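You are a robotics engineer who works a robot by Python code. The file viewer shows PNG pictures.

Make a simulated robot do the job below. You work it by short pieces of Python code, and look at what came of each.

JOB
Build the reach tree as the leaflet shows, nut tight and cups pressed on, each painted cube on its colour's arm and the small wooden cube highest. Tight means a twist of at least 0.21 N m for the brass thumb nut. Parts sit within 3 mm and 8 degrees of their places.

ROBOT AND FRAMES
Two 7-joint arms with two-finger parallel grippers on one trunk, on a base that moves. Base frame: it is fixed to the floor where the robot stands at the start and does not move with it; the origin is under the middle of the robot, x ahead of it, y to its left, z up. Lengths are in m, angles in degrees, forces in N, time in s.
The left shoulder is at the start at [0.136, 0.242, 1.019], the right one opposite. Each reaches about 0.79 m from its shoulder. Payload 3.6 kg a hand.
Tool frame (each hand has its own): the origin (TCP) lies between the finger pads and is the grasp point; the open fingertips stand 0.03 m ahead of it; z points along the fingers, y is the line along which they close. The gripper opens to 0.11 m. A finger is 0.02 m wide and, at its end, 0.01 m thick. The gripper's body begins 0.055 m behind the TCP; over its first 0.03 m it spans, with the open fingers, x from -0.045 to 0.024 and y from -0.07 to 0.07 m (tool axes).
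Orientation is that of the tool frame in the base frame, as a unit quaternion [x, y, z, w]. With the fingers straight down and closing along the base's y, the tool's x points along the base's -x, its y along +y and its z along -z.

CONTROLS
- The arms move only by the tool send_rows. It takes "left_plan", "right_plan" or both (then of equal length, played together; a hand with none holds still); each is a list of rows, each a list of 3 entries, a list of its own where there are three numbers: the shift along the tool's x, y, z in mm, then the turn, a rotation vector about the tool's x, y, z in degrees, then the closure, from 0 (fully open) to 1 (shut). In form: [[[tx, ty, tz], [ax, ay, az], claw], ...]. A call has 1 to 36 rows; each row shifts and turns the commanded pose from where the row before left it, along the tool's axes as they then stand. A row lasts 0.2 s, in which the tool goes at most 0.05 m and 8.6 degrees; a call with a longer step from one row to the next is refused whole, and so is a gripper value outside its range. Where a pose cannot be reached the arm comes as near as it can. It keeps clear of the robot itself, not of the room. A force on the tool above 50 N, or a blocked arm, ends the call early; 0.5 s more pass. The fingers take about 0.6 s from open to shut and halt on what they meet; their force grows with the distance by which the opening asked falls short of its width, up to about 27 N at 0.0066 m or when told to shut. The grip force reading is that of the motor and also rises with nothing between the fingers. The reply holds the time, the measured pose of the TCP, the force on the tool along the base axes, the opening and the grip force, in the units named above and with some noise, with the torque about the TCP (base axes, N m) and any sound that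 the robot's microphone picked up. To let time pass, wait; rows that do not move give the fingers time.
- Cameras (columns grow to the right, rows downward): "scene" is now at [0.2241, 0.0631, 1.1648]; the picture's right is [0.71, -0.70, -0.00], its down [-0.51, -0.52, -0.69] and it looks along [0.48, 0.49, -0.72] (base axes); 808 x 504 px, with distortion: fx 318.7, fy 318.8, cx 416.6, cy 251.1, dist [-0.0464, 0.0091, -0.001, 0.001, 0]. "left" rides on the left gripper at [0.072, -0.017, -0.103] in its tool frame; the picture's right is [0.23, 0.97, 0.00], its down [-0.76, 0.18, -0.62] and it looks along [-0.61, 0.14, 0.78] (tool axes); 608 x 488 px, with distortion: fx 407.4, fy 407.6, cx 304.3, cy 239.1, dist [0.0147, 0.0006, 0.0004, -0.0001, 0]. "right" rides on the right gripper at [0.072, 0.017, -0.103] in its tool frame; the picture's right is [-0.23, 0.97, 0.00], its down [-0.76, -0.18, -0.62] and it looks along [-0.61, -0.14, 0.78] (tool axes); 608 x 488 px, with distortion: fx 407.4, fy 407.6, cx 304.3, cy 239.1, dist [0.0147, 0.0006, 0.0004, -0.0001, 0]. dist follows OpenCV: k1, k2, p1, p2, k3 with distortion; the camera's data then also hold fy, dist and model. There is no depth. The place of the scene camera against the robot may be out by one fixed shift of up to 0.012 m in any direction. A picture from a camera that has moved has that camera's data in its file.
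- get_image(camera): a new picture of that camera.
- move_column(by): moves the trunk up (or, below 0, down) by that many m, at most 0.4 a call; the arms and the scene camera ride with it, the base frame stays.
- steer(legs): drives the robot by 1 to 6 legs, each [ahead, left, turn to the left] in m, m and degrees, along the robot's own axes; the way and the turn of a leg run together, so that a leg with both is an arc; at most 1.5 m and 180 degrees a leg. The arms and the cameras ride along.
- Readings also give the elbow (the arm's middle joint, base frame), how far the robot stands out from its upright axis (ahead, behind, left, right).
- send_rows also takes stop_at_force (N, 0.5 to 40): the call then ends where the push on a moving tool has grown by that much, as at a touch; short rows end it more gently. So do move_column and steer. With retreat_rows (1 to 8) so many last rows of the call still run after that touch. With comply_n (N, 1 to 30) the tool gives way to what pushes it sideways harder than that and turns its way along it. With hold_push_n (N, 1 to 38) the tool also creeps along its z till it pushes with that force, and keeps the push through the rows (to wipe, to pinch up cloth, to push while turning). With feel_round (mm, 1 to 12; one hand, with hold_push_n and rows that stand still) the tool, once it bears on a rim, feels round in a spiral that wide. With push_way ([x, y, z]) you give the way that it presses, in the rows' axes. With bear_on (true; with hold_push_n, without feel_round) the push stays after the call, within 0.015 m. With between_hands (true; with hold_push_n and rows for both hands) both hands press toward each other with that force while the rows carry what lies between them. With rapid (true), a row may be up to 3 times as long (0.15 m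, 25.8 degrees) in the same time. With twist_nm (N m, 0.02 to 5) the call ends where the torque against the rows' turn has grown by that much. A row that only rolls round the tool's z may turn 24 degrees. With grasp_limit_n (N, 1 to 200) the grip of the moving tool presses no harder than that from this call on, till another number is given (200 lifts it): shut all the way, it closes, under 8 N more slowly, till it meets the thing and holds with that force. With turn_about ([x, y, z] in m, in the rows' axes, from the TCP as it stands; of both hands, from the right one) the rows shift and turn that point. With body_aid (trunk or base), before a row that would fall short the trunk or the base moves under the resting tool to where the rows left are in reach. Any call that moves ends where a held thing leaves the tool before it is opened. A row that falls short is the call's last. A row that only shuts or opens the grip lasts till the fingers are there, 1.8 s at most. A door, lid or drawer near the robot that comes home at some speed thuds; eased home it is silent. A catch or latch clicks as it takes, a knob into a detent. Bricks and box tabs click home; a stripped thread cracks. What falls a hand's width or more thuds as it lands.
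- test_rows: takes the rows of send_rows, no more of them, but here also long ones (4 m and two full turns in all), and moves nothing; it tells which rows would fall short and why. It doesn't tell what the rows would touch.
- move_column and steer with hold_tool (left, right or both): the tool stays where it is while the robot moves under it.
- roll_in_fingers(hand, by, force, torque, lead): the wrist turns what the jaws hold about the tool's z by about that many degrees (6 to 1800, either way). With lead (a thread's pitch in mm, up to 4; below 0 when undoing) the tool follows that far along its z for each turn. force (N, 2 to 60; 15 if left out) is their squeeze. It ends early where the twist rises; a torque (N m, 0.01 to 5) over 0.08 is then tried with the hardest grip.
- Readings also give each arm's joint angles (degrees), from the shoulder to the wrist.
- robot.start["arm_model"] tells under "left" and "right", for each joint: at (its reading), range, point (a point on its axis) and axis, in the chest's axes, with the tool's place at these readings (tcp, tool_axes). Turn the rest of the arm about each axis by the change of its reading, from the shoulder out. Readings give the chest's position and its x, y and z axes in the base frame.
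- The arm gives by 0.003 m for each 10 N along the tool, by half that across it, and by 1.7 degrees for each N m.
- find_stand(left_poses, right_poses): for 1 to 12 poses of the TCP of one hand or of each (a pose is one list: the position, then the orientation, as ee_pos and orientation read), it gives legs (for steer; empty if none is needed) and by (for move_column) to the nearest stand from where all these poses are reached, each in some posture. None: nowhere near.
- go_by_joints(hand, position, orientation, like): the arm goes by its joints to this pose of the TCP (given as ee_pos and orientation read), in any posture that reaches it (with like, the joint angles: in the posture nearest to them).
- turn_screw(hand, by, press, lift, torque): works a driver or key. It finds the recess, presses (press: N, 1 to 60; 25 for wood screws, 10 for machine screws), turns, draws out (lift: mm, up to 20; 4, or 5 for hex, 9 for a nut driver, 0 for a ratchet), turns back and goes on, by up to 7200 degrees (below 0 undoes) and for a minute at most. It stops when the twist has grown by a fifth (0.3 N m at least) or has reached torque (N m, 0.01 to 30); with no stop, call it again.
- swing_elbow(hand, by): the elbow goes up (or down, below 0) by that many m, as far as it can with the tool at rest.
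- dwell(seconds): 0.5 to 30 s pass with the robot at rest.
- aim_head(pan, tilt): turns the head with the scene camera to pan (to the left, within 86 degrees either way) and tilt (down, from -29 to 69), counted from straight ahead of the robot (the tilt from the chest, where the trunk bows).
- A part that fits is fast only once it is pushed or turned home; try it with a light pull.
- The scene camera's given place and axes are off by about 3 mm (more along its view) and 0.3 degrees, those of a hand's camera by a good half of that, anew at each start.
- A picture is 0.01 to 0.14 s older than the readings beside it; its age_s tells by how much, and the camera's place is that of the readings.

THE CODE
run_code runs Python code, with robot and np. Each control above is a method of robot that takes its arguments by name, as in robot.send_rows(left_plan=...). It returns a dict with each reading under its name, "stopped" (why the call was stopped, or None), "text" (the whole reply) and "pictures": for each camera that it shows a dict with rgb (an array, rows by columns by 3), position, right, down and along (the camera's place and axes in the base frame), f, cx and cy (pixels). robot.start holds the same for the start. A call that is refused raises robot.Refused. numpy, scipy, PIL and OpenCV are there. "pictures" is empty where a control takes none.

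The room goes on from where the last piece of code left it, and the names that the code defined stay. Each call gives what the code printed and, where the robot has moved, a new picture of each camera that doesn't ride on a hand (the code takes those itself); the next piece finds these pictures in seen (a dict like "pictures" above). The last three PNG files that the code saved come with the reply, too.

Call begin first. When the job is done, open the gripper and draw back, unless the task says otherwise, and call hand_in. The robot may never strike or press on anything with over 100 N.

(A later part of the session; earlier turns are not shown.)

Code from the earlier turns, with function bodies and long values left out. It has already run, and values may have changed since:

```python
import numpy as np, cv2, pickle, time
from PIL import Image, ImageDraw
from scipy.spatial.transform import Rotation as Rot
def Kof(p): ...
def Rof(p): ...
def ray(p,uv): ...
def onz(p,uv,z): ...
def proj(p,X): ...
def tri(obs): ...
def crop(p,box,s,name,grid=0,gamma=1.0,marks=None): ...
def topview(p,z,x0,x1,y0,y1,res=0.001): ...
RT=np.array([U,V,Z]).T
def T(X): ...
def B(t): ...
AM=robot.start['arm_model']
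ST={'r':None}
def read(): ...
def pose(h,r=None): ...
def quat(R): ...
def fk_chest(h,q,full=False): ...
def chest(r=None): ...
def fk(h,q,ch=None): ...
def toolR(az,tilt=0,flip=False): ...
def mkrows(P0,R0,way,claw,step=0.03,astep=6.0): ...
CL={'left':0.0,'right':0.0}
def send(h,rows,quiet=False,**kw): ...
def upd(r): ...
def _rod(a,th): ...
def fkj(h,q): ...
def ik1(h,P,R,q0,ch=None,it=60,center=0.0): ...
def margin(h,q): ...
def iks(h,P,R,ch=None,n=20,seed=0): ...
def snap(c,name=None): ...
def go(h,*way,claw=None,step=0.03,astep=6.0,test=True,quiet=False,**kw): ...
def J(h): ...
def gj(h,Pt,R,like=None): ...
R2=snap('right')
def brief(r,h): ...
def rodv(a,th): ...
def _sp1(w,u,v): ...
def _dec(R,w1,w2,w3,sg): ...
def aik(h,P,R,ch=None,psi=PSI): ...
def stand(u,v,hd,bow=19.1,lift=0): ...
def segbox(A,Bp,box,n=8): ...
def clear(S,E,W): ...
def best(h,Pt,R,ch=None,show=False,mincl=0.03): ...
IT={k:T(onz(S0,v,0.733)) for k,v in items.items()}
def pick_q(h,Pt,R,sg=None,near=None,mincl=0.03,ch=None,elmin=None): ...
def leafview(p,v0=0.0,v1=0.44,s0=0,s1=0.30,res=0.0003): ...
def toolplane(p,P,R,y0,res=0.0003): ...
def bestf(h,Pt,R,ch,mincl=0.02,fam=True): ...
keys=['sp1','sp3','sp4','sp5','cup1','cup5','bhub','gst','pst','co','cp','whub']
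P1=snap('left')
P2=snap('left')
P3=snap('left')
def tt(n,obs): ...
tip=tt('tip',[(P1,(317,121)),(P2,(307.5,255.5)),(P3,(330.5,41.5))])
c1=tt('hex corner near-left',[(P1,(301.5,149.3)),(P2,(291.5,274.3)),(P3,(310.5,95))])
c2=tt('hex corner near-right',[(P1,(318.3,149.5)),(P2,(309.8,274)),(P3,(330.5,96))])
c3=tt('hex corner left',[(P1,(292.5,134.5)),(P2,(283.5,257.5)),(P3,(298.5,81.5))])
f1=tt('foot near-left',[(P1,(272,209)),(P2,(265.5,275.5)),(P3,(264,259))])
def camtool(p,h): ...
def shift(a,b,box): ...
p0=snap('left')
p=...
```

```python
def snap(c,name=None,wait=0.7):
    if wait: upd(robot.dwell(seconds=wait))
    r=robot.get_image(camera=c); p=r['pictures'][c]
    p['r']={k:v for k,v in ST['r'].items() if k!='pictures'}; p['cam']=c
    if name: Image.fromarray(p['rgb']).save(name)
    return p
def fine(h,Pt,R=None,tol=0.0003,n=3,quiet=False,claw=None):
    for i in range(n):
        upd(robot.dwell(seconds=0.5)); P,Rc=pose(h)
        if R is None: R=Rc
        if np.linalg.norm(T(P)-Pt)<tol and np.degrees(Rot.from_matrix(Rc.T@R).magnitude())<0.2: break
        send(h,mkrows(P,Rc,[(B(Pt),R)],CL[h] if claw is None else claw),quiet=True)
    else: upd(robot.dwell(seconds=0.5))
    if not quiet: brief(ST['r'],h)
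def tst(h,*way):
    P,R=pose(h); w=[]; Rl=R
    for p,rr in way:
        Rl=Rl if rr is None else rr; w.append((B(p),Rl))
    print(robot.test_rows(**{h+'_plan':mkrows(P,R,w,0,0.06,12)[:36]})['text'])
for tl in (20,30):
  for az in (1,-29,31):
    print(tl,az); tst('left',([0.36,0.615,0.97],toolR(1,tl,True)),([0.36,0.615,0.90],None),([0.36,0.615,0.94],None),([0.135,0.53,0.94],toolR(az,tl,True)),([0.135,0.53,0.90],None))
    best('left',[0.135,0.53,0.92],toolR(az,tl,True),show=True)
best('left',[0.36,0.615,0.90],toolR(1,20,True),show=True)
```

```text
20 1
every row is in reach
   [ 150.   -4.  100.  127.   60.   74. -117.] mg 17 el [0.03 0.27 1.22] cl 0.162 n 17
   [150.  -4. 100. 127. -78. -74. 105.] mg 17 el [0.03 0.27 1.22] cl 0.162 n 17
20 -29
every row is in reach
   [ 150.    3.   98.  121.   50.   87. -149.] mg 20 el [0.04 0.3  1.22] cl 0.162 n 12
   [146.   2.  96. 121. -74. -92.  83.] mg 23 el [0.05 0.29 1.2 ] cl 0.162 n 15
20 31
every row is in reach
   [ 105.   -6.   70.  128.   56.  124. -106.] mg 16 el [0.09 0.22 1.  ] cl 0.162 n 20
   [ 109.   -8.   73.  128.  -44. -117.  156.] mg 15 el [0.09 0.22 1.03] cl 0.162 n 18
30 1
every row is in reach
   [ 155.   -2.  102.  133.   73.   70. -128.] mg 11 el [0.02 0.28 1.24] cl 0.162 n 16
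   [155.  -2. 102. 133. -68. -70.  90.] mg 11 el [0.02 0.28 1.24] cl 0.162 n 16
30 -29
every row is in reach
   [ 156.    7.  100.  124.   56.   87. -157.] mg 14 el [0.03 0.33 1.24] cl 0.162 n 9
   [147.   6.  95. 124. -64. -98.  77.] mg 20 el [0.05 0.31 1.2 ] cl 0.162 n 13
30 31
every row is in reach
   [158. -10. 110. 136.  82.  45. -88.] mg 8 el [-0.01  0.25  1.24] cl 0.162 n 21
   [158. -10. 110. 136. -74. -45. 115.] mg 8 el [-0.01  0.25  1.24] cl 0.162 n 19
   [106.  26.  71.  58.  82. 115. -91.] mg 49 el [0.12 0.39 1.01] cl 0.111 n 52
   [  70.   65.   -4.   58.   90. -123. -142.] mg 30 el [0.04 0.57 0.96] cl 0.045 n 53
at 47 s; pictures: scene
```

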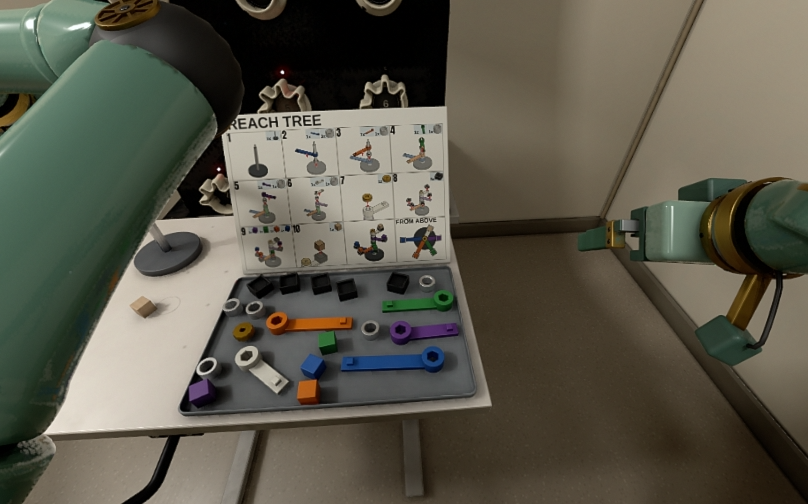

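```python
P4=snap('left')
Rg=toolR(1,20,True)
r=go('left',([0.355,0.615,1.0],Rg))
P5=snap('left')
r=go('left',([0.363,0.615,0.96],Rg),([0.363,0.615,0.90],Rg),step=0.015)
fine('left',np.array([0.3635,0.615,0.90]),Rg)
P6=snap('left')
ax=lambda p,xy:proj(p,B([[xy[0],xy[1],z] for z in np.arange(0.732,0.945,0.01)]))
ims=[crop(p,(180,20,420,320),2.5,None,grid=20,gamma=0.7,marks=ax(p,(0.3675,0.6147))) for p in (P4,P5,P6)]
Image.fromarray(np.hstack([np.array(i) for i in ims])).save('a.png')
```

```text
left t=49.1 T=[0.3563 0.6136 0.9994] az=-179.0 tilt=-19.9 roll=0.2 F=[-1.  -0.3  0.3] M=[0.03 0.01 0.  ] w=0.1098 g=0.1 el=[0.1  0.41 1.13] stop=None
left t=51.5 T=[0.3622 0.6145 0.8999] az=-179.0 tilt=-20.1 roll=0.1 F=[-0.7 -0.8  0.2] M=[ 0.05 -0.   -0.02] w=0.1098 g=0.0 el=[0.11 0.39 1.08] stop=None
left t=55.3 T=[0.3628 0.6162 0.8988] az=-179.0 tilt=-19.9 roll=0.1 F=[0.2 0.1 0.4] M=[-0.03  0.    0.05] w=0.1098 g=0.1 el=[0.11 0.39 1.08] stop=None
at 56 s; pictures: scene, a.png
```

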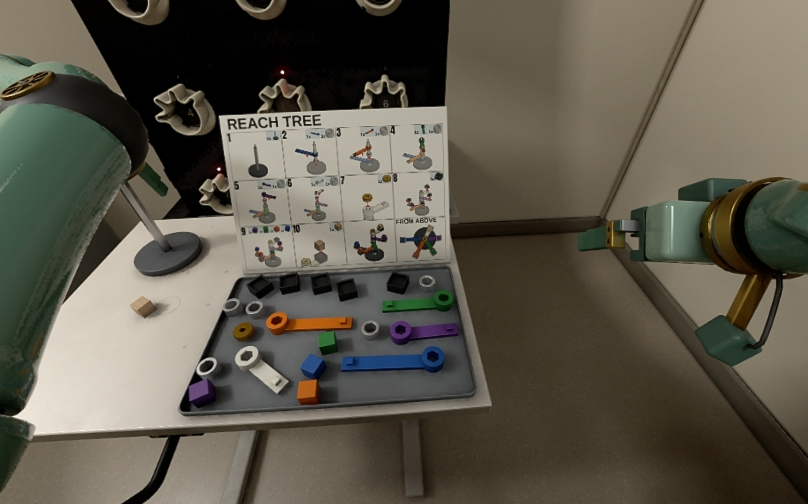

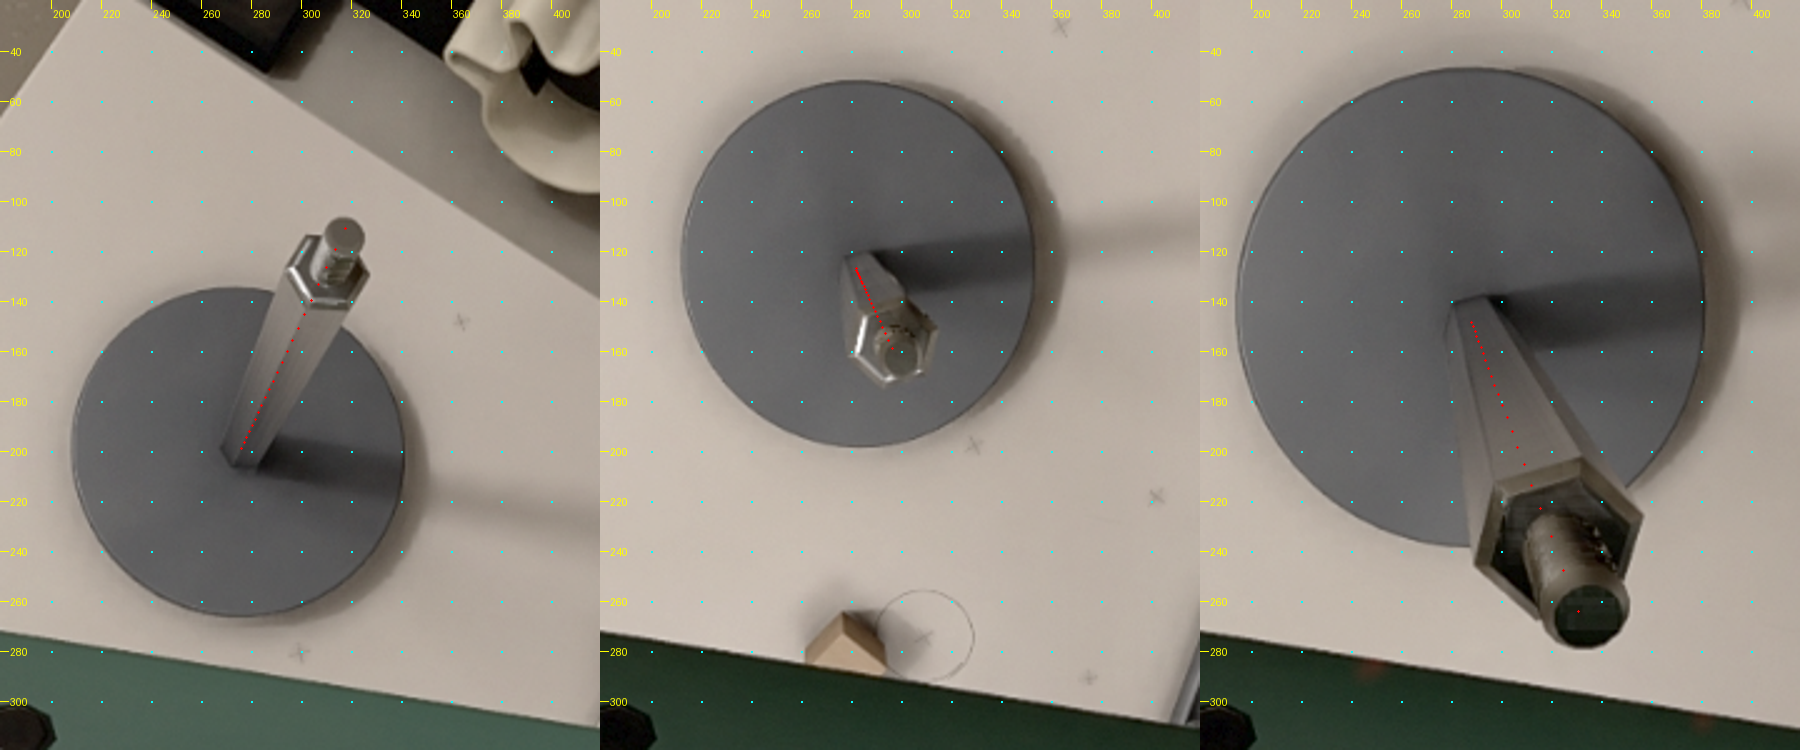

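```python
def rel(h,d,claw=None,n=1,hold=0,quiet=True,**kw):
    P,R=pose(h); dd=R.T@(RT@np.array(d))*1000/n; c=CL[h] if claw is None else claw
    return send(h,[[dd.tolist(),[0,0,0],c]]*n+[[[0,0,0],[0,0,0],c]]*hold,quiet=quiet,**kw)
h='left'; read(); p0=T(pose(h)[0])
for d in [(0,0,0),(0,0,0),(0,0,0),(0.001,0,0),(0.001,0,0),(-0.001,0,0),(0,-0.001,0),(0,-0.001,0),(0,0.001,0),(0,0,0.001),(0,0,0.001),(0,0,-0.001)]:
    rel(h,d); a=T(pose(h)[0]); read(); b=T(pose(h)[0]); read(); c=T(pose(h)[0])
    print(np.array(d)*1000,np.round((a-p0)*1000,1),np.round((b-p0)*1000,1),np.round((c-p0)*1000,1),ST['r']['chest position'],J(h)[:3])
```

```text
[0 0 0] [0. 0. 0.] [0. 0. 0.] [0. 0. 0.] [0.119, 0.0004, 1.0235] [122.6  24.8  94.5]
[0 0 0] [0. 0. 0.] [0. 0. 0.] [0. 0. 0.] [0.119, 0.0004, 1.0235] [122.6  24.8  94.5]
[0 0 0] [0. 0. 0.] [0. 0. 0.] [0. 0. 0.] [0.119, 0.0004, 1.0235] [122.6  24.8  94.5]
[1. 0. 0.] [ 1.1 -1.1  0.6] [ 1.  -0.9  0.5] [ 1.  -1.   0.5] [0.119, 0.0004, 1.0235] [122.6  24.9  94.5]
[1. 0. 0.] [ 2.1 -1.3  0.7] [ 2.1 -1.2  0.6] [ 2.  -1.3  0.6] [0.119, 0.0004, 1.0235] [122.6  25.   94.4]
[-1.  0.  0.] [ 0.8 -1.5  1.9] [ 0.9 -1.5  1.8] [ 0.9 -1.4  1.8] [0.119, 0.0004, 1.0235] [122.7  24.7  94.4]
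[ 0. -1.  0.] [ 2.2 -2.   0. ] [ 1.7 -2.   0.2] [ 1.8 -2.1  0.3] [0.119, 0.0004, 1.0235] [122.7  24.5  94.5]
[ 0. -1.  0.] [ 1.8 -2.1  0.3] [ 1.8 -2.   0.2] [ 1.8 -2.   0.2] [0.119, 0.0004, 1.0235] [122.6  24.5  94.5]
[0. 1. 0.] [ 1.8 -2.   0.2] [ 1.8 -2.   0.2] [ 1.8 -2.   0.2] [0.119, 0.0004, 1.0235] [122.6  24.5  94.5]
[0. 0. 1.] [ 0.7 -2.3  2.4] [ 0.8 -2.3  2.3] [ 0.8 -2.3  2.3] [0.119, 0.0004, 1.0235] [122.8  24.5  94.4]
[0. 0. 1.] [ 0.3 -2.7  3.8] [ 0.2 -2.5  3.8] [ 0.2 -2.5  3.8] [0.119, 0.0004, 1.0235] [122.9  24.5  94.3]
[ 0.  0. -1.] [ 1.  -2.4  3.1] [ 1.  -2.6  3.1] [ 1.  -2.6  3.1] [0.119, 0.0004, 1.0235] [122.8  24.5  94.3]
at 73 s; pictures: scene
```

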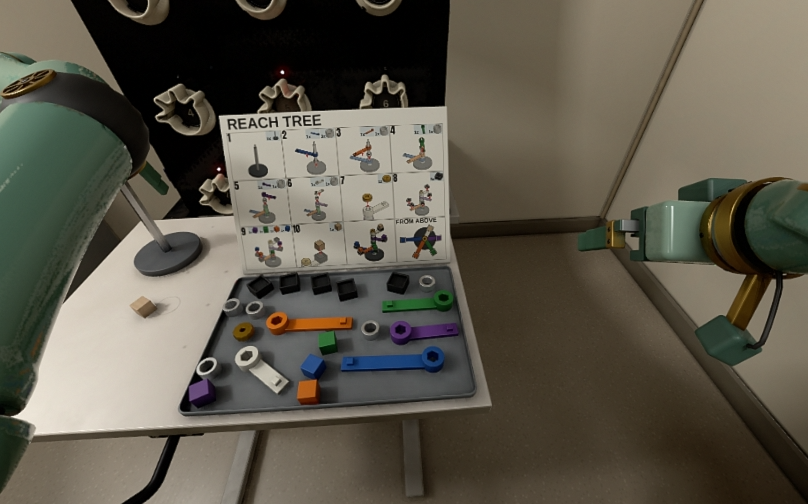

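```python
def grip(h,c,n=2,quiet=False,**kw):
    return send(h,[[[0,0,0],[0,0,0],float(c)]]*n,quiet=quiet,**kw)
def Fm(h,s=1.0):
    r=upd(robot.dwell(seconds=s)); return np.array(r[h+'_mean force'])@RT
POST0=np.array([0.3675,0.6140])
print('F0',Fm('left'))
grip('left',0.7); grip('left',1.0)
print('F1',Fm('left'))
rel('left',[0,0,0.012],n=4,quiet=False)
print('F2',Fm('left')); brief(ST['r'],'left')
p=snap('left'); crop(p,(0,0,608,320),2,'a.png')
```

```text
F0 [-0.1903  0.0887 -0.16  ]
left t=75.2 T=[0.364  0.6142 0.9018] az=-179.0 tilt=-19.8 roll=0.1 F=[ 0.2 -0.2 -0.1] M=[ 0.04  0.01 -0.04] w=0.0329 g=0.0 el=[0.11 0.39 1.08] stop=None
left t=76.0 T=[0.3644 0.6148 0.9024] az=-179.7 tilt=-19.9 roll=0.2 F=[0.3 1.  0.1] M=[ 0.    0.08 -0.09] w=0.0161 g=26.8 el=[0.11 0.39 1.08] stop=None
F1 [0.3672 2.2783 0.58  ]
left t=78.3 T=[0.3653 0.616  0.904 ] az=-179.3 tilt=-19.7 roll=0.1 F=[  0.2   0.5 -19.5] M=[-0.01  0.04 -0.01] w=0.0158 g=27.1 el=[0.11 0.4  1.08] stop=None
F2 [  0.0621   0.3462 -19.8   ]
left t=79.3 T=[0.3662 0.6155 0.9049] az=-179.3 tilt=-19.7 roll=0.1 F=[  0.1   0.3 -19.8] M=[-0.    0.04 -0.03] w=0.0158 g=27.0 el=[0.11 0.4  1.08] stop=None
at 80 s; pictures: scene, a.png
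```

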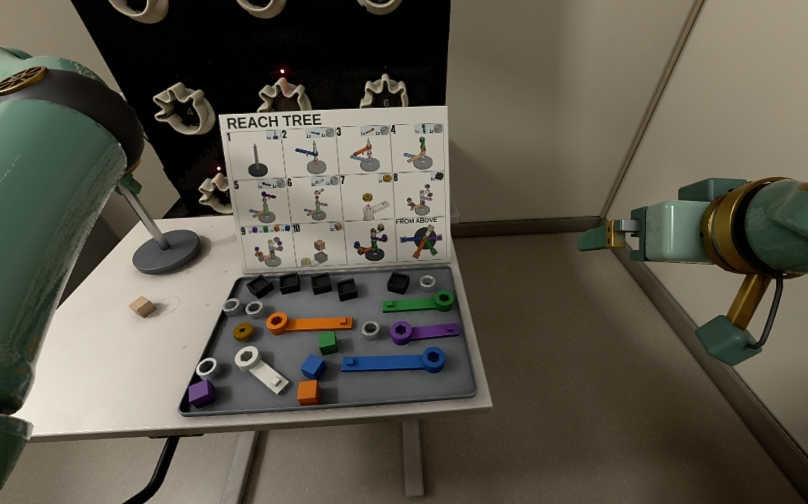

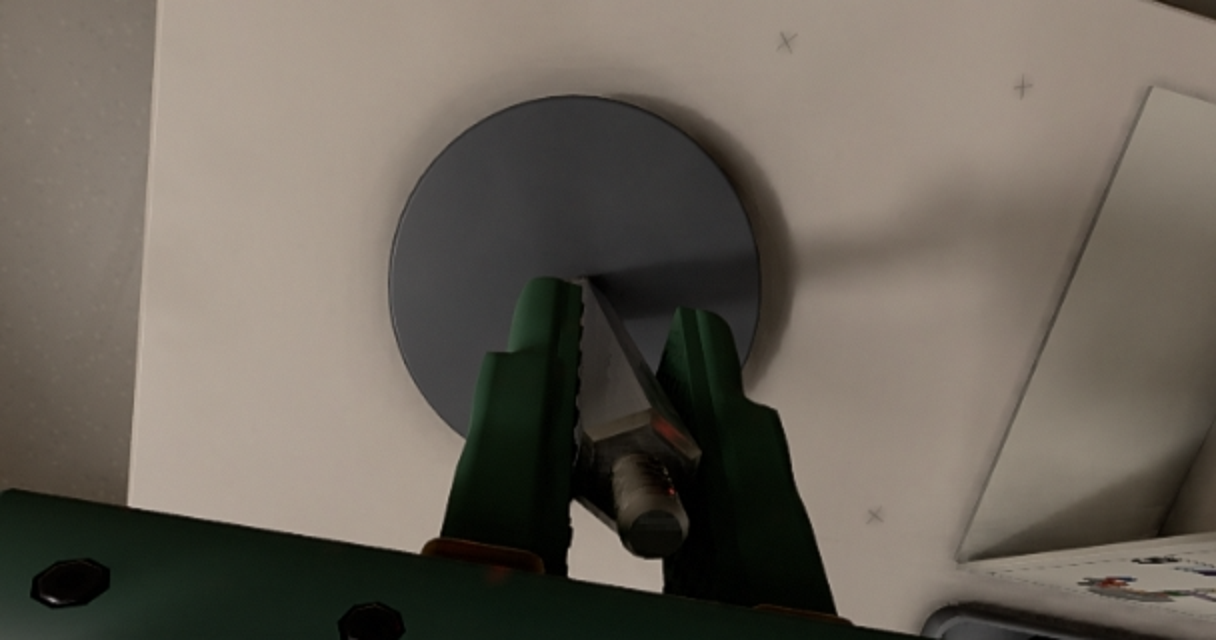

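```python
def bestf(h,Pt,R,ch,mincl=0.03,fam=True,full=False):
    Q,mg,E,W,S=aik(h,B(Pt),R,ch)
    if not len(Q): return -1
    cl=clear(S,E,W); ok=(cl>mincl)&(Q[:,0]>20)&(np.abs(Q[:,1])<100)
    if fam: ok&=Q[:,2]<0
    rg=np.array(AM[h]['range']); m=np.minimum(Q-rg[:,0],rg[:,1]-Q)[:,:6].min(1)
    if not ok.any(): return -1
    if full:
        i=np.where(ok)[0][m[ok].argmax()]; return np.round(Q[i]),np.round(T(E[i]),2),round(cl[i],2),round(cl[ok].min(),2)
    return int(m[ok].max())
W=np.array([0.34,0.605]); rr=[0.125,0.11,0.095,0.08,0.06]
for u,v,hd,bow,lift in [(-0.30,0.30,60,19,0),(-0.30,0.30,45,19,0),(-0.33,0.30,50,19,0),(-0.30,0.27,45,19,0),(-0.27,0.27,60,0,0.03),(-0.27,0.27,75,0,0.03),(-0.33,0.30,45,30,0)]:
    ch=stand(u,v,hd,bow,lift); h='right'
    mv=lambda P:max(bestf(h,P,toolR(az,0),ch) for az in (0,180))
    print((u,v,hd,bow,lift),np.round(T(aik(h,B([0,0,1]),toolR(0),ch)[4]),2),'post',mv(list(W)+[0.99]),[bestf(h,list(W)+[z],toolR(az,48,True),ch) for az in (10,35) for z in (0.96,0.75)])
    for b in (120,150):
        dirs=[np.array([np.cos(np.radians(b+60*i)),np.sin(np.radians(b+60*i))]) for i in range(5)]
        print('    ',b,'bars',[(mv(list(W+0.07*d)+[0.99]),mv(list(W+0.07*d)+[0.78+0.04*i])) for i,d in enumerate(dirs[:3])],'cups',[mv(list(W+r_*d)+[0.80+0.04*i]) for i,(d,r_) in enumerate(zip(dirs,rr))])
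    print('    ',bestf(h,list(W)+[0.75],toolR(30,48,True),ch,full=True),bestf(h,list(W)+[0.95],toolR(30,0,True),ch,full=True))
for u,v,hd,bow,lift in [(-0.33,0.3,15,0,0.1),(-0.3,0.3,10,0,0.1),(-0.38,0.3,10,19,0)]:
    ch=stand(u,v,hd,bow,lift); mv=lambda P:max(bestf(h,P,toolR(az,0),ch,0.01) for az in (0,180))
    print((u,v,hd,bow,lift),{k:mv([IT[k][0],IT[k][1],0.75]) for k in keys})
for uv in [(358,240),(359,200),(366,160),(372,130)]:
    d=ray(R2,uv); o=R2['position']; t=-(o[:2]@d[:2])/(d[:2]@d[:2]); print(uv,o+t*d)
```

```text
(-0.3, 0.3, 60, 19, 0) [-0.02  0.3   1.02] post 33 [27, 2, 21, -1]
     120 bars [(36, 25), (30, 29), (26, 18)] cups [40, 35, 22, 38, 36]
     150 bars [(33, 21), (29, 15), (24, -1)] cups [35, 27, 10, 38, 38]
     -1 (array([ 131.,   58., -101.,   83., -123.,  124.,   11.]), array([0.28, 0.33, 1.09]), np.float64(0.05), np.float64(0.04))
(-0.3, 0.3, 45, 19, 0) [-0.03  0.23  1.02] post 38 [43, 47, 35, 15]
     120 bars [(37, 42), (37, 44), (36, 42)] cups [31, 47, 47, 43, 34]
     150 bars [(39, 48), (36, 36), (37, 17)] cups [44, 40, 41, 46, 13]
     (array([ 118.,   34., -130.,  103.,   53.,  -71.,  -47.]), array([0.27, 0.3 , 1.05]), np.float64(0.03), np.float64(0.03)) (array([ 125.,   29.,  -96.,   62., -120.,  121.,    7.]), array([0.25, 0.33, 1.1 ]), np.float64(0.08), np.float64(0.04))
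(-0.33, 0.3, 50, 19, 0) [-0.06  0.25  1.02] post 37 [42, 47, 35, 40]
     120 bars [(39, 51), (37, 44), (34, 43)] cups [41, 45, 44, 43, 30]
     150 bars [(38, 49), (35, 43), (35, 14)] cups [45, 42, 41, 43, -1]
     (array([ 100.,   52., -105.,  103.,   49.,  -77.,  -64.]), array([0.25, 0.27, 0.98]), np.float64(0.04), np.float64(0.03)) (array([ 128.,   37., -103.,   62., -116.,  119.,    4.]), array([0.23, 0.34, 1.1 ]), np.float64(0.09), np.float64(0.05))
(-0.3, 0.27, 45, 19, 0) [-0.03  0.2   1.02] post 39 [46, 50, 41, 46]
     120 bars [(22, 34), (39, 45), (37, 43)] cups [12, 47, 47, 45, -1]
     150 bars [(38, 42), (37, 44), (38, 20)] cups [37, 47, 43, 39, -1]
     (array([ 70.,  34., -63.,  97.,  43., -94., -82.]), array([0.23, 0.25, 0.86]), np.float64(0.03), np.float64(0.03)) (array([ 126.,   22., -101.,   52., -115.,  118.,    4.]), array([0.24, 0.34, 1.1 ]), np.float64(0.09), np.float64(0.05))
(-0.27, 0.27, 60, 0, 0.03) [-0.05  0.17  1.08] post 24 [52, 57, 49, 62]
     120 bars [(-1, -1), (46, 51), (44, 45)] cups [-1, 48, 46, 45, -1]
     150 bars [(35, 34), (44, 51), (42, 32)] cups [39, 47, 43, -1, -1]
     (array([ 62.,  44., -82.,  80.,  42., -74., -72.]), array([0.23, 0.26, 0.96]), np.float64(0.05), np.float64(0.03)) (array([  96.,   28.,  -88.,   33.,  129., -120., -104.]), array([0.2 , 0.36, 1.11]), np.float64(0.11), np.float64(0.09))
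(-0.27, 0.27, 75, 0, 0.03) [-0.03  0.23  1.08] post 38 [42, 54, 34, 17]
     120 bars [(42, 50), (40, 47), (34, 42)] cups [38, 46, 42, 42, 41]
     150 bars [(41, 57), (37, 42), (37, 6)] cups [53, 43, 35, 41, 29]
     (array([ 40.,  65., -63.,  96.,  41., -80., -65.]), array([0.26, 0.26, 0.97]), np.float64(0.03), np.float64(0.03)) (array([ 107.,   60., -105.,   66., -120.,  114.,   13.]), array([0.26, 0.33, 1.12]), np.float64(0.09), np.float64(0.04))
(-0.33, 0.3, 45, 30, 0) [-0.02  0.27  0.99] post 26 [27, 11, 24, 4]
     120 bars [(27, 27), (27, 31), (25, 21)] cups [43, 32, 21, 27, 30]
     150 bars [(28, 25), (26, 23), (23, 9)] cups [36, 22, 16, 30, 31]
     (array([ 142.,   37., -141.,  116.,   53.,  -71.,  -40.]), array([0.28, 0.32, 1.06]), np.float64(0.03), np.float64(0.03)) (array([ 136.,   38.,  -88.,   75., -129.,  132.,    5.]), array([0.28, 0.33, 1.06]), np.float64(0.03), np.float64(0.03))
(-0.33, 0.3, 15, 0, 0.1) {'sp1': 10, 'sp3': 29, 'sp4': 47, 'sp5': 69, 'cup1': -1, 'cup5': 63, 'bhub': 30, 'gst': 60, 'pst': 43, 'co': 35, 'cp': 30, 'whub': 39}
(-0.3, 0.3, 10, 0, 0.1) {'sp1': 8, 'sp3': 23, 'sp4': 45, 'sp5': 67, 'cup1': -1, 'cup5': 60, 'bhub': 28, 'gst': 57, 'pst': 41, 'co': 34, 'cp': 25, 'whub': 33}
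(-0.38, 0.3, 10, 19, 0) {'sp1': 26, 'sp3': 30, 'sp4': 24, 'sp5': 44, 'cup1': 30, 'cup5': 47, 'bhub': 8, 'gst': 35, 'pst': 21, 'co': 13, 'cp': 30, 'whub': 38}
(358, 240) [0.1734 0.1178 0.8418]
(359, 200) [0.1613 0.1142 0.7812]
(366, 160) [0.1404 0.1068 0.7201]
(372, 130) [0.1239 0.0997 0.6736]
at 80 s; pictures: none, as the robot has not moved
```

```python
rel('left',[0,0,-0.012],n=6,quiet=False)
print(Fm('left'))
grip('left',0.5)
r=go('left',([0.363,0.615,0.99],None),step=0.02)
print(J('left'))
for Pt in ([0.213,0.5875,0.745],[0.09,0.51,0.745],[0.1,0.52,0.745]):
    for az in (0,45): print(Pt,az); best('left',Pt,toolR(az,0,True),show=True)
r=go('left',([0.22,0.60,1.0],toolR(1,10,True)),([0.205,0.59,0.85],toolR(1,0,True)))
print(J('left'))
C1=snap('left'); crop(C1,(0,0,608,320),2,'a.png',grid=50)
```

```text
left t=81.3 T=[0.3652 0.616  0.9034] az=-179.3 tilt=-19.8 roll=0.0 F=[3.9 4.3 0.9] M=[-0.03  0.13  0.  ] w=0.0158 g=26.6 el=[0.11 0.39 1.08] stop=None
[3.9401 3.9775 0.15  ]
left t=84.0 T=[0.365  0.6162 0.9035] az=-179.3 tilt=-19.7 roll=0.0 F=[ 0.4 -0.2 -0.2] M=[ 0.    0.   -0.01] w=0.0549 g=0.0 el=[0.11 0.39 1.08] stop=None
left t=85.5 T=[0.3617 0.6125 0.9883] az=-179.2 tilt=-19.9 roll=-0.2 F=[ 0.4  0.1 -0.1] M=[-0.03  0.01 -0.01] w=0.0549 g=0.0 el=[0.1  0.4  1.12] stop=None
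[131.2  26.   87.3  49.6  54.  102.1 -83. ]
[0.213, 0.5875, 0.745] 0
   [  90.   95.  -88.   88. -113.   87.   -7.] mg 51 el [-0.06  0.64  1.02] cl 0.069 n 32
   [112.  14. 108.  88. -69. -85. 128.] mg 37 el [0.12 0.33 1.02] cl 0.119 n 28
[0.213, 0.5875, 0.745] 45
   [  90.   95.  -88.   88. -113.   87.   38.] mg 51 el [-0.06  0.64  1.02] cl 0.069 n 32
   [ 90.  95. -88.  88. 118. -87. -92.] mg 46 el [-0.06  0.64  1.02] cl 0.069 n 18
[0.09, 0.51, 0.745] 0
   [ 139.   11.  127.  125.   72.   46. -110.] mg 19 el [0.09 0.32 1.15] cl 0.132 n 27
   [139.  11. 127. 125. -84. -46.  94.] mg 19 el [0.09 0.32 1.15] cl 0.132 n 25
[0.09, 0.51, 0.745] 45
   [139.  11. 127. 125.  72.  46. -65.] mg 19 el [0.09 0.32 1.15] cl 0.132 n 27
   [139.  11. 127. 125. -84. -46. 139.] mg 19 el [0.09 0.32 1.15] cl 0.132 n 24
[0.1, 0.52, 0.745] 0
   [ 135.    9.  124.  122.   71.   53. -110.] mg 22 el [0.09 0.31 1.14] cl 0.141 n 27
   [135.   9. 124. 122. -81. -53.  98.] mg 22 el [0.09 0.31 1.14] cl 0.141 n 25
[0.1, 0.52, 0.745] 45
   [135.   9. 124. 122.  71.  53. -65.] mg 22 el [0.09 0.31 1.14] cl 0.14 n 27
   [135.   9. 124. 122. -81. -53. 143.] mg 22 el [0.09 0.31 1.14] cl 0.14 n 21
left t=88.2 T=[0.2044 0.5886 0.8497] az=-178.9 tilt=-0.1 roll=0.0 F=[0.2 0.4 0.1] M=[ 0.01 -0.    0.01] w=0.0549 g=0.1 el=[0.11 0.32 1.08] stop=None
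[ 122.1   11.3   96.9   92.4   48.4   96.1 -104.9]
at 89 s; pictures: scene, a.png
```

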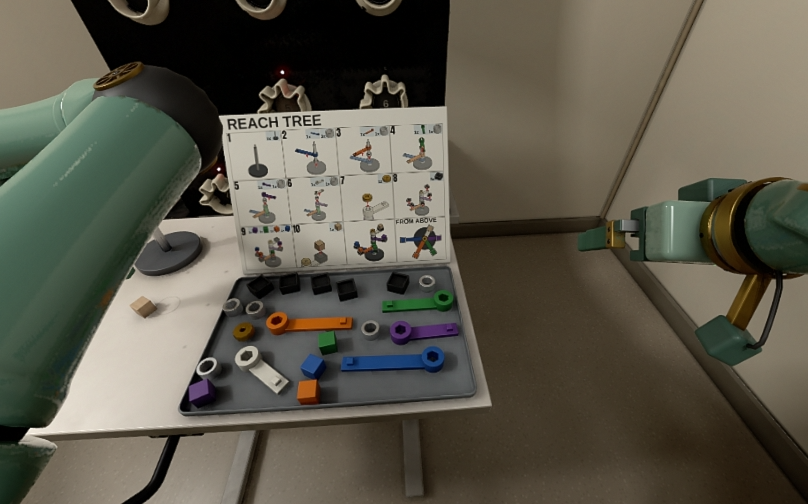

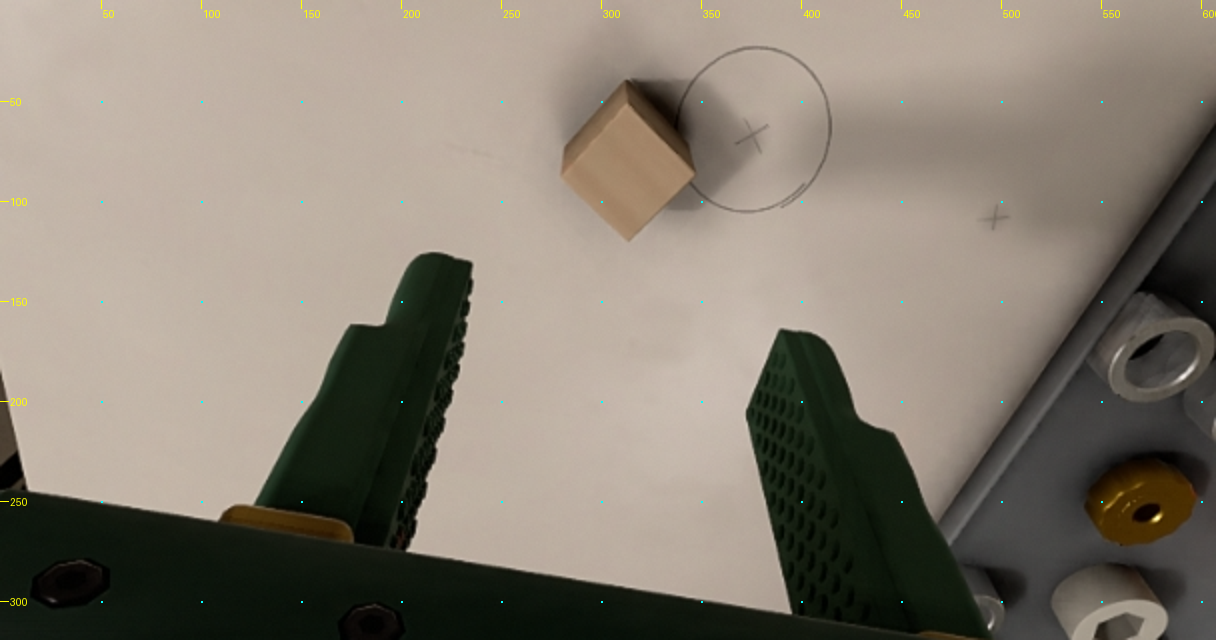

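```python
tt('circle cross',[(P5,(309,274.5)),(C1,(375.5,67.5))])
tt('cube far top corner',[(P5,(277,268)),(C1,(313,51))])
for z in (0.735,0.738):
    c=T(onz(C1,np.array([(313,51),(346,87),(313.5,119.5),(280,87)]),z)); e=np.roll(c,-1,0)-c
    print(c.mean(0),np.linalg.norm(e,axis=1),np.degrees(np.arctan2(e[:,1],e[:,0])))
print(T(onz(C1,(313,39),0.713)))
```

```text
circle cross [0.2241 0.5537 0.7206] [array([-0.6, -0.3]), array([1.2, 0.7])]
cube far top corner [0.2239 0.5887 0.7193] [array([-0.5, -0. ]), array([1.1, 0.1])]
[0.2106 0.5859 0.735 ] [0.0247 0.0242 0.0249 0.0244] [-120.9161  150.478    59.4713  -30.0407]
[0.2115 0.5862 0.738 ] [0.0244 0.0239 0.0246 0.024 ] [-120.9161  150.478    59.4713  -30.0407]
[0.2281 0.5903 0.713 ]
at 89 s; pictures: none, as the robot has not moved
```

```python
Rg=toolR(60,0,True)
r=go('left',([0.2115,0.586,0.79],Rg))
C2=snap('left')
tt('circle cross',[(P5,(309,274.5)),(C1,(375.5,67.5))])
crop(C2,(150,0,500,300),3,'a.png',grid=50,marks=proj(C2,B([[0.2115,0.586,0.738],[0.2115,0.586,0.713]])))
```

```text
left t=91.3 T=[0.2108 0.5868 0.7878] az=-119.9 tilt=0.2 roll=-0.3 F=[-0.5  0.4 -0.9] M=[0.06 0.01 0.  ] w=0.0549 g=0.1 el=[0.12 0.31 0.99] stop=None
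circle cross [0.2241 0.5537 0.7206] [array([-0.6, -0.3]), array([1.2, 0.7])]
at 92 s; pictures: scene, a.png
```

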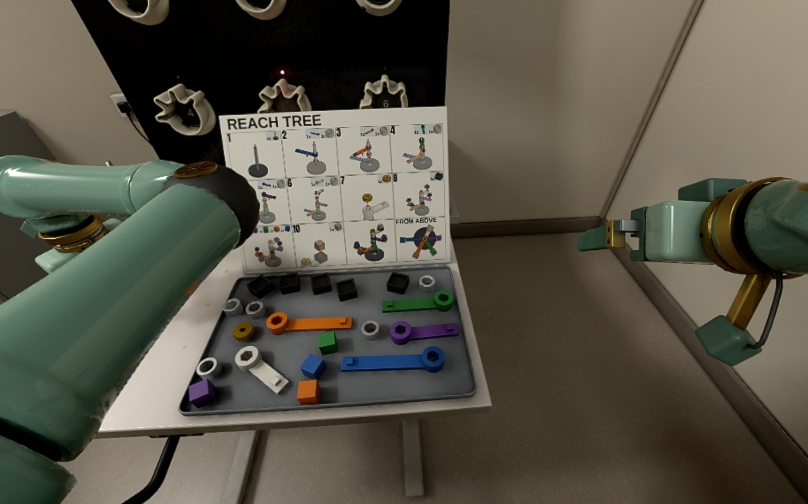

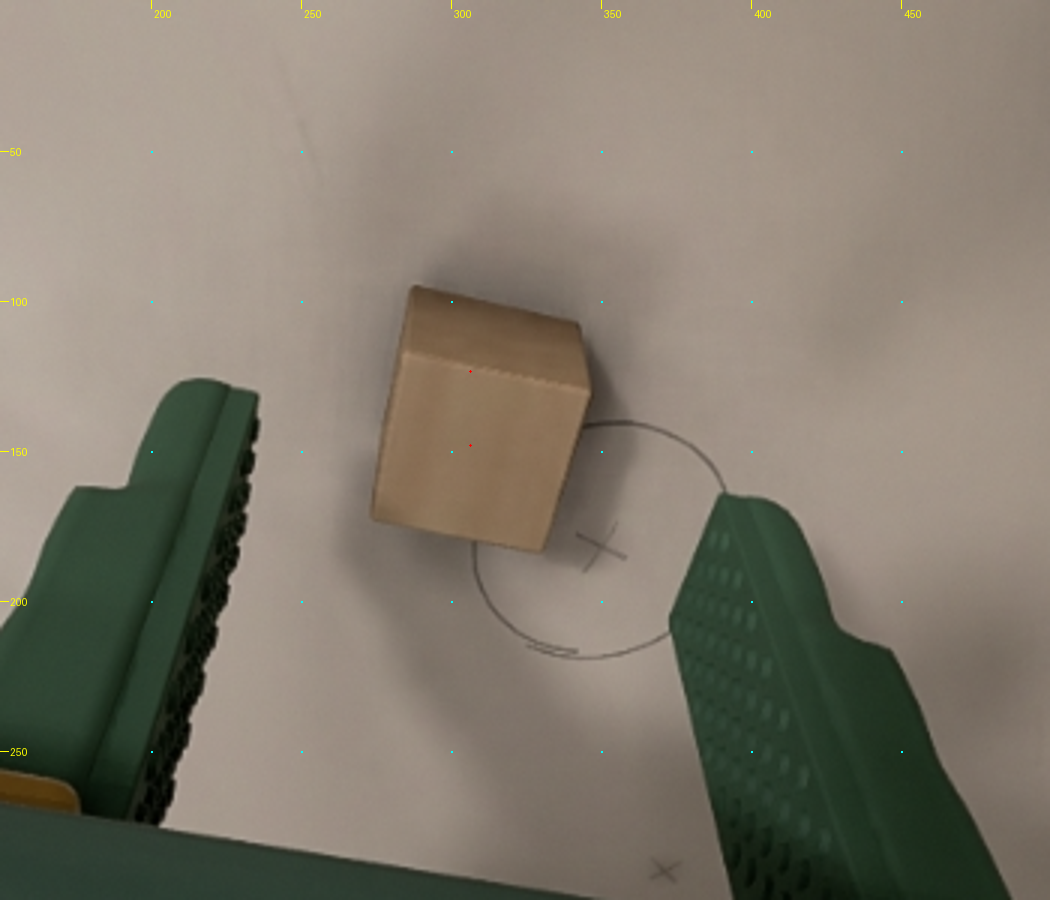

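```python
tt('cross',[(C2,(350,181.7)),(C1,(375.5,67.5))])
r=go('left',([0.2115,0.586,0.756],Rg),step=0.012)
r=rel('left',[0,0,-0.02],n=14,stop_at_force=3,quiet=False)
print(r['text'])
print(Fm('left')); brief(ST['r'],'left')
```

```text
cross [0.224  0.5541 0.7194] [array([ 0., -0.]), array([0., 0.])]
left t=93.5 T=[0.2122 0.5848 0.7567] az=-120.1 tilt=-0.0 roll=0.2 F=[ 0.6  0.6 -0.1] M=[-0.01 -0.   -0.05] w=0.0549 g=0.1 el=[0.11 0.31 0.97] stop=None
left t=95.5 T=[0.2132 0.5853 0.75  ] az=-120.1 tilt=-0.2 roll=0.2 F=[-0.  -1.2  2. ] M=[0.02 0.06 0.05] w=0.0549 g=0.0 el=[0.11 0.32 0.96] stop=stopped in row 8 (left hand): the force on the tool changed by as much as was asked; the commanded pose now lies on the row's line, as far along as the tool got | stopped in row 8 (left hand): the force on the tool changed by as much as was asked; the commanded pose now lies on the row's line, as far along as the tool got
t: 95.5
left_ee_pos: [0.4099, 0.6166, 0.75]
left_orientation: [0.738, 0.675, 0.002, 0.0]
left_wrist_force: [0.5, -1.1, 2.0]
left_ft_torque: [-0.01, 0.06, 0.05]
left_gripper_width: 0.0549
left_finger_force: 0.0
left_joint angles: [99.3, 10.9, 95.4, 88.7, 67.0, 104.3, -48.3]
left_elbow: [0.4326, 0.3291, 0.9637]
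right_ee_pos: [0.5765, -0.1191, 0.9574]
right_orientation: [-0.123, 0.915, 0.054, 0.381]
right_wrist_force: [0.8, -0.9, 0.3]
right_ft_torque: [0.03, -0.01, -0.01]
right_gripper_width: 0.11
right_finger_force: 0.1
right_joint angles: [149.9, 37.9, -121.1, 125.0, -130.7, 63.3, -114.6]
right_elbow: [0.3459, -0.4136, 1.1766]
left joints allow a turn about the tool's z of: [200.0, -240.0]
trunk travel left (down, up): [-0.138, 0.625]
robot x, y, heading: [-0.0017, 0.0028, 0.0]
stands out: [0.621, 0.27, 0.719, 0.487]
chest position: [0.118, 0.0005, 1.0247]
chest axes: [[0.9445, 0.0001, -0.3286], [-0.0001, 1.0, 0.0001], [0.3286, -0.0001, 0.9445]]
head pan, tilt: [20.0, 42.0]
stopped in row 8 (left hand): the force on the tool changed by as much as was asked; the commanded pose now lies on the row's line, as far along as the tool got
[ 0.5645 -1.0136  1.73  ]
left t=96.5 T=[0.213  0.5858 0.7501] az=-120.1 tilt=-0.0 roll=0.2 F=[ 0.6 -1.   1.7] M=[-0.04  0.04  0.05] w=0.0546 g=0.1 el=[0.11 0.31 0.96] stop=None
at 97 s; pictures: scene
```

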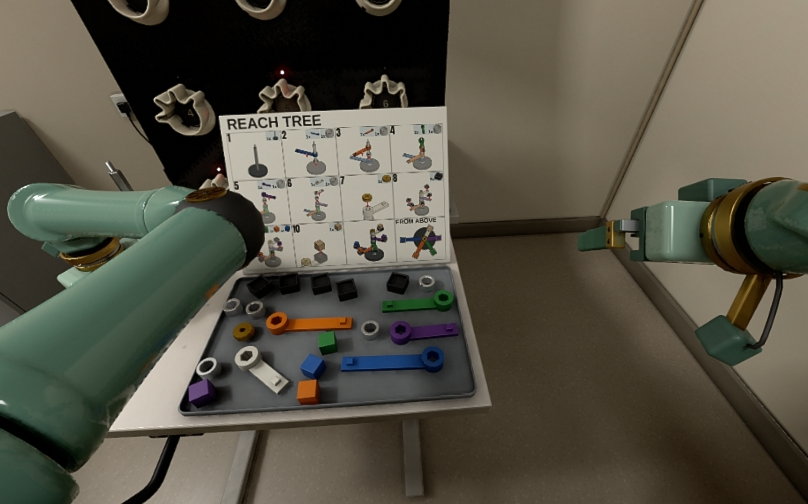

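```python
ZT=0.720
rel('left',[0,0,0.004],n=2)
grip('left',1.0)
read(); zc=T(pose('left')[0])[2]
r=go('left',([0.213,0.586,0.80],None),([0.085,0.505,0.80],toolR(30,0,True)),([0.085,0.505,zc+0.01],None),step=0.02)
print(J('left'))
r=rel('left',[0,0,-0.02],n=14,stop_at_force=3,quiet=False)
grip('left',0.5)
r=go('left',([0.085,0.505,0.84],None),step=0.02)
C3=snap('left'); crop(C3,(0,0,608,320),2,'a.png',grid=50)
```

```text
left t=98.0 T=[0.2148 0.5861 0.753 ] az=-120.1 tilt=-0.2 roll=0.2 F=[ 0.2  0.1 -0. ] M=[-0.02 -0.    0.  ] w=0.0241 g=26.8 el=[0.11 0.32 0.96] stop=None
left t=101.5 T=[0.0849 0.5031 0.7647] az=-149.8 tilt=0.2 roll=0.2 F=[-0.   0.1  0. ] M=[ 0.   -0.01  0.  ] w=0.0241 g=27.0 el=[0.09 0.22 1.01] stop=None
[108.6  -7.  102.8 127.7  69.1  96.4 -95.4]
left t=104.2 T=[0.0836 0.5044 0.7532] az=-149.8 tilt=0.1 roll=0.2 F=[0.7 0.5 2.4] M=[ 0.   -0.02 -0.01] w=0.0241 g=27.3 el=[0.09 0.22 1.  ] stop=stopped in row 11 (left hand): the force on the tool changed by as much as was asked; the commanded pose now lies on the row's line, as far along as the tool got | stopped in row 11 (left hand): the force on the tool changed by as much as was asked; the commanded pose now lies on the row's line, as far along as the tool got
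left t=104.9 T=[0.0841 0.5034 0.7528] az=-149.8 tilt=0.1 roll=0.2 F=[ 0.2 -0.2  0.3] M=[0.01 0.   0.01] w=0.0548 g=0.0 el=[0.09 0.22 1.  ] stop=None
left t=106.5 T=[0.0842 0.5059 0.8406] az=-149.8 tilt=0.1 roll=0.2 F=[0.3 0.5 0.2] M=[ 0.   -0.02  0.  ] w=0.0548 g=0.0 el=[0.08 0.22 1.07] stop=None
at 107 s; pictures: scene, a.png
```

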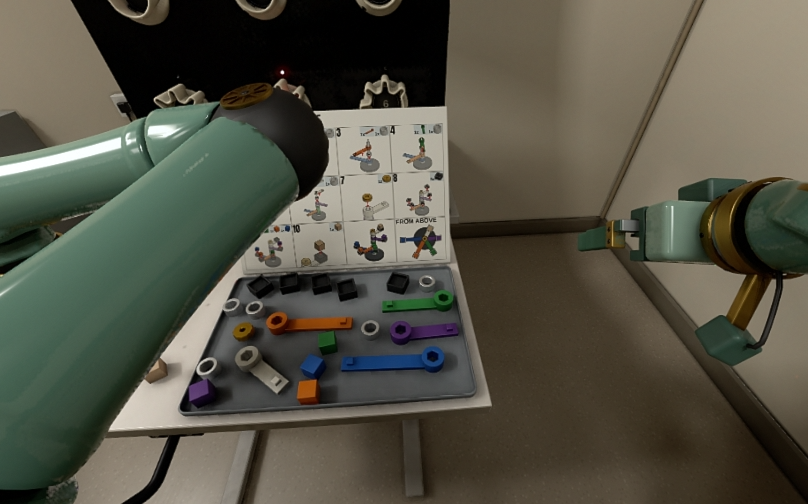

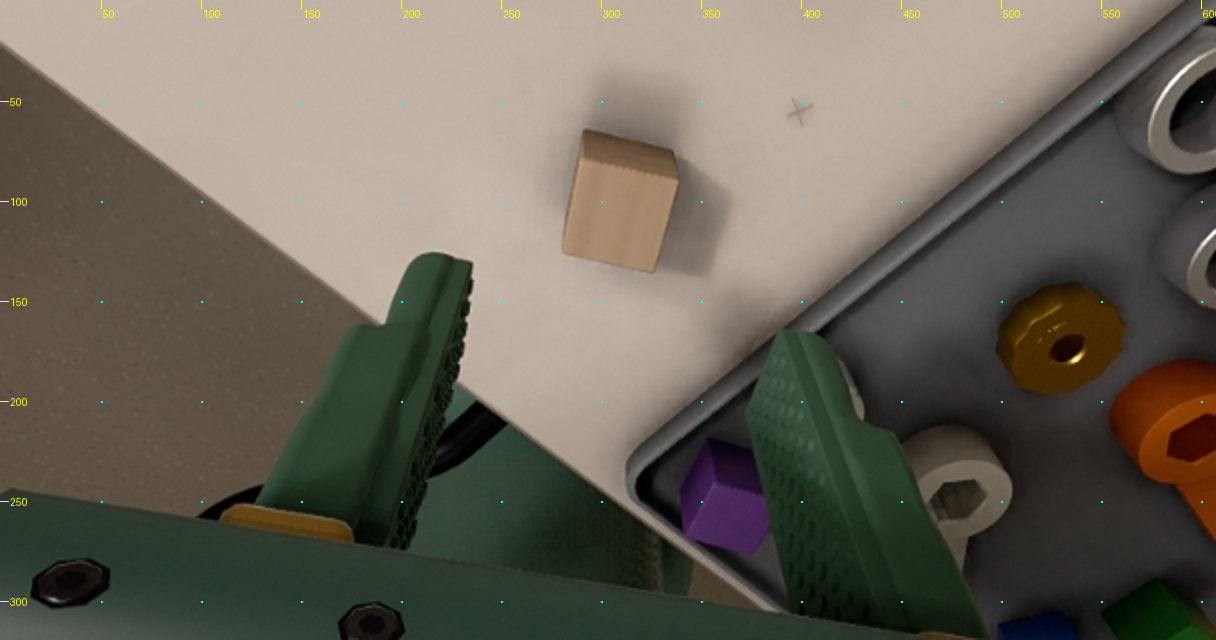

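```python
def tview(p,z,c,half,res=0.0002,gamma=0.8,grid=0.01,name=None,lines=None):
    """top view in table frame: up=+u, left=+v"""
    hu,hv=(half,half) if np.isscalar(half) else half
    us=c[0]+hu-res*np.arange(int(round(2*hu/res))); vs=c[1]+hv-res*np.arange(int(round(2*hv/res))); Uu,Vv=np.meshgrid(us,vs,indexing='ij')
    uv=proj(p,B(np.c_[Uu.ravel(),Vv.ravel(),np.full(Uu.size,z)])).reshape(Uu.shape+(2,)).astype(np.float32)
    im=Image.fromarray(cv2.remap((255*(p['rgb']/255.)**gamma).astype(np.uint8),uv[...,0],uv[...,1],cv2.INTER_CUBIC)); d=ImageDraw.Draw(im)
    px=lambda a,b:((vs[0]-b)/res,(us[0]-a)/res)
    if grid:
        for a in np.arange(np.ceil(us[-1]/grid),us[0]/grid)*grid:
            d.text((1,px(a,0)[1]-5),f'{a:.3f}',fill='yellow')
            for b in np.arange(np.ceil(vs[-1]/grid),vs[0]/grid)*grid:
                x,y=px(a,b); d.ellipse([x-1,y-1,x+1,y+1],fill='cyan'); d.text((x-14,1),f'{b:.3f}',fill='yellow')
    for L in (lines or []): d.line([px(a,b) for a,b in np.array(L)[:,:2]],fill='red')
    if name: im.save(name)
    return im
def hcat(ims,name):
    H=max(i.size[1] for i in ims); o=Image.new('RGB',(sum(i.size[0] for i in ims),H)); x=0
    for i in ims: o.paste(i,(x,0)); x+=i.size[0]
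    o.save(name); return o
r=go('left',([0.12,0.50,0.88],toolR(-20,10,True)),([0.13,0.44,0.86],toolR(-50,25,True)))
print(J('left'))
C4=snap('left'); crop(C4,(0,0,608,320),2,'a.png',grid=50)
tview(C4,0.742,(0.125,0.35),(0.09,0.09),0.00017,name='b.png')
```

```text
left t=110.7 T=[0.1288 0.4404 0.8598] az=129.7 tilt=-24.8 roll=0.1 F=[-0.5  0.4 -0.8] M=[-0.02 -0.02 -0.01] w=0.0548 g=0.0 el=[0.05 0.26 1.19] stop=None
[ 145.3   -2.6  111.4  130.4   60.8   88.2 -172.7]
at 111 s; pictures: scene, a.png, b.png
```

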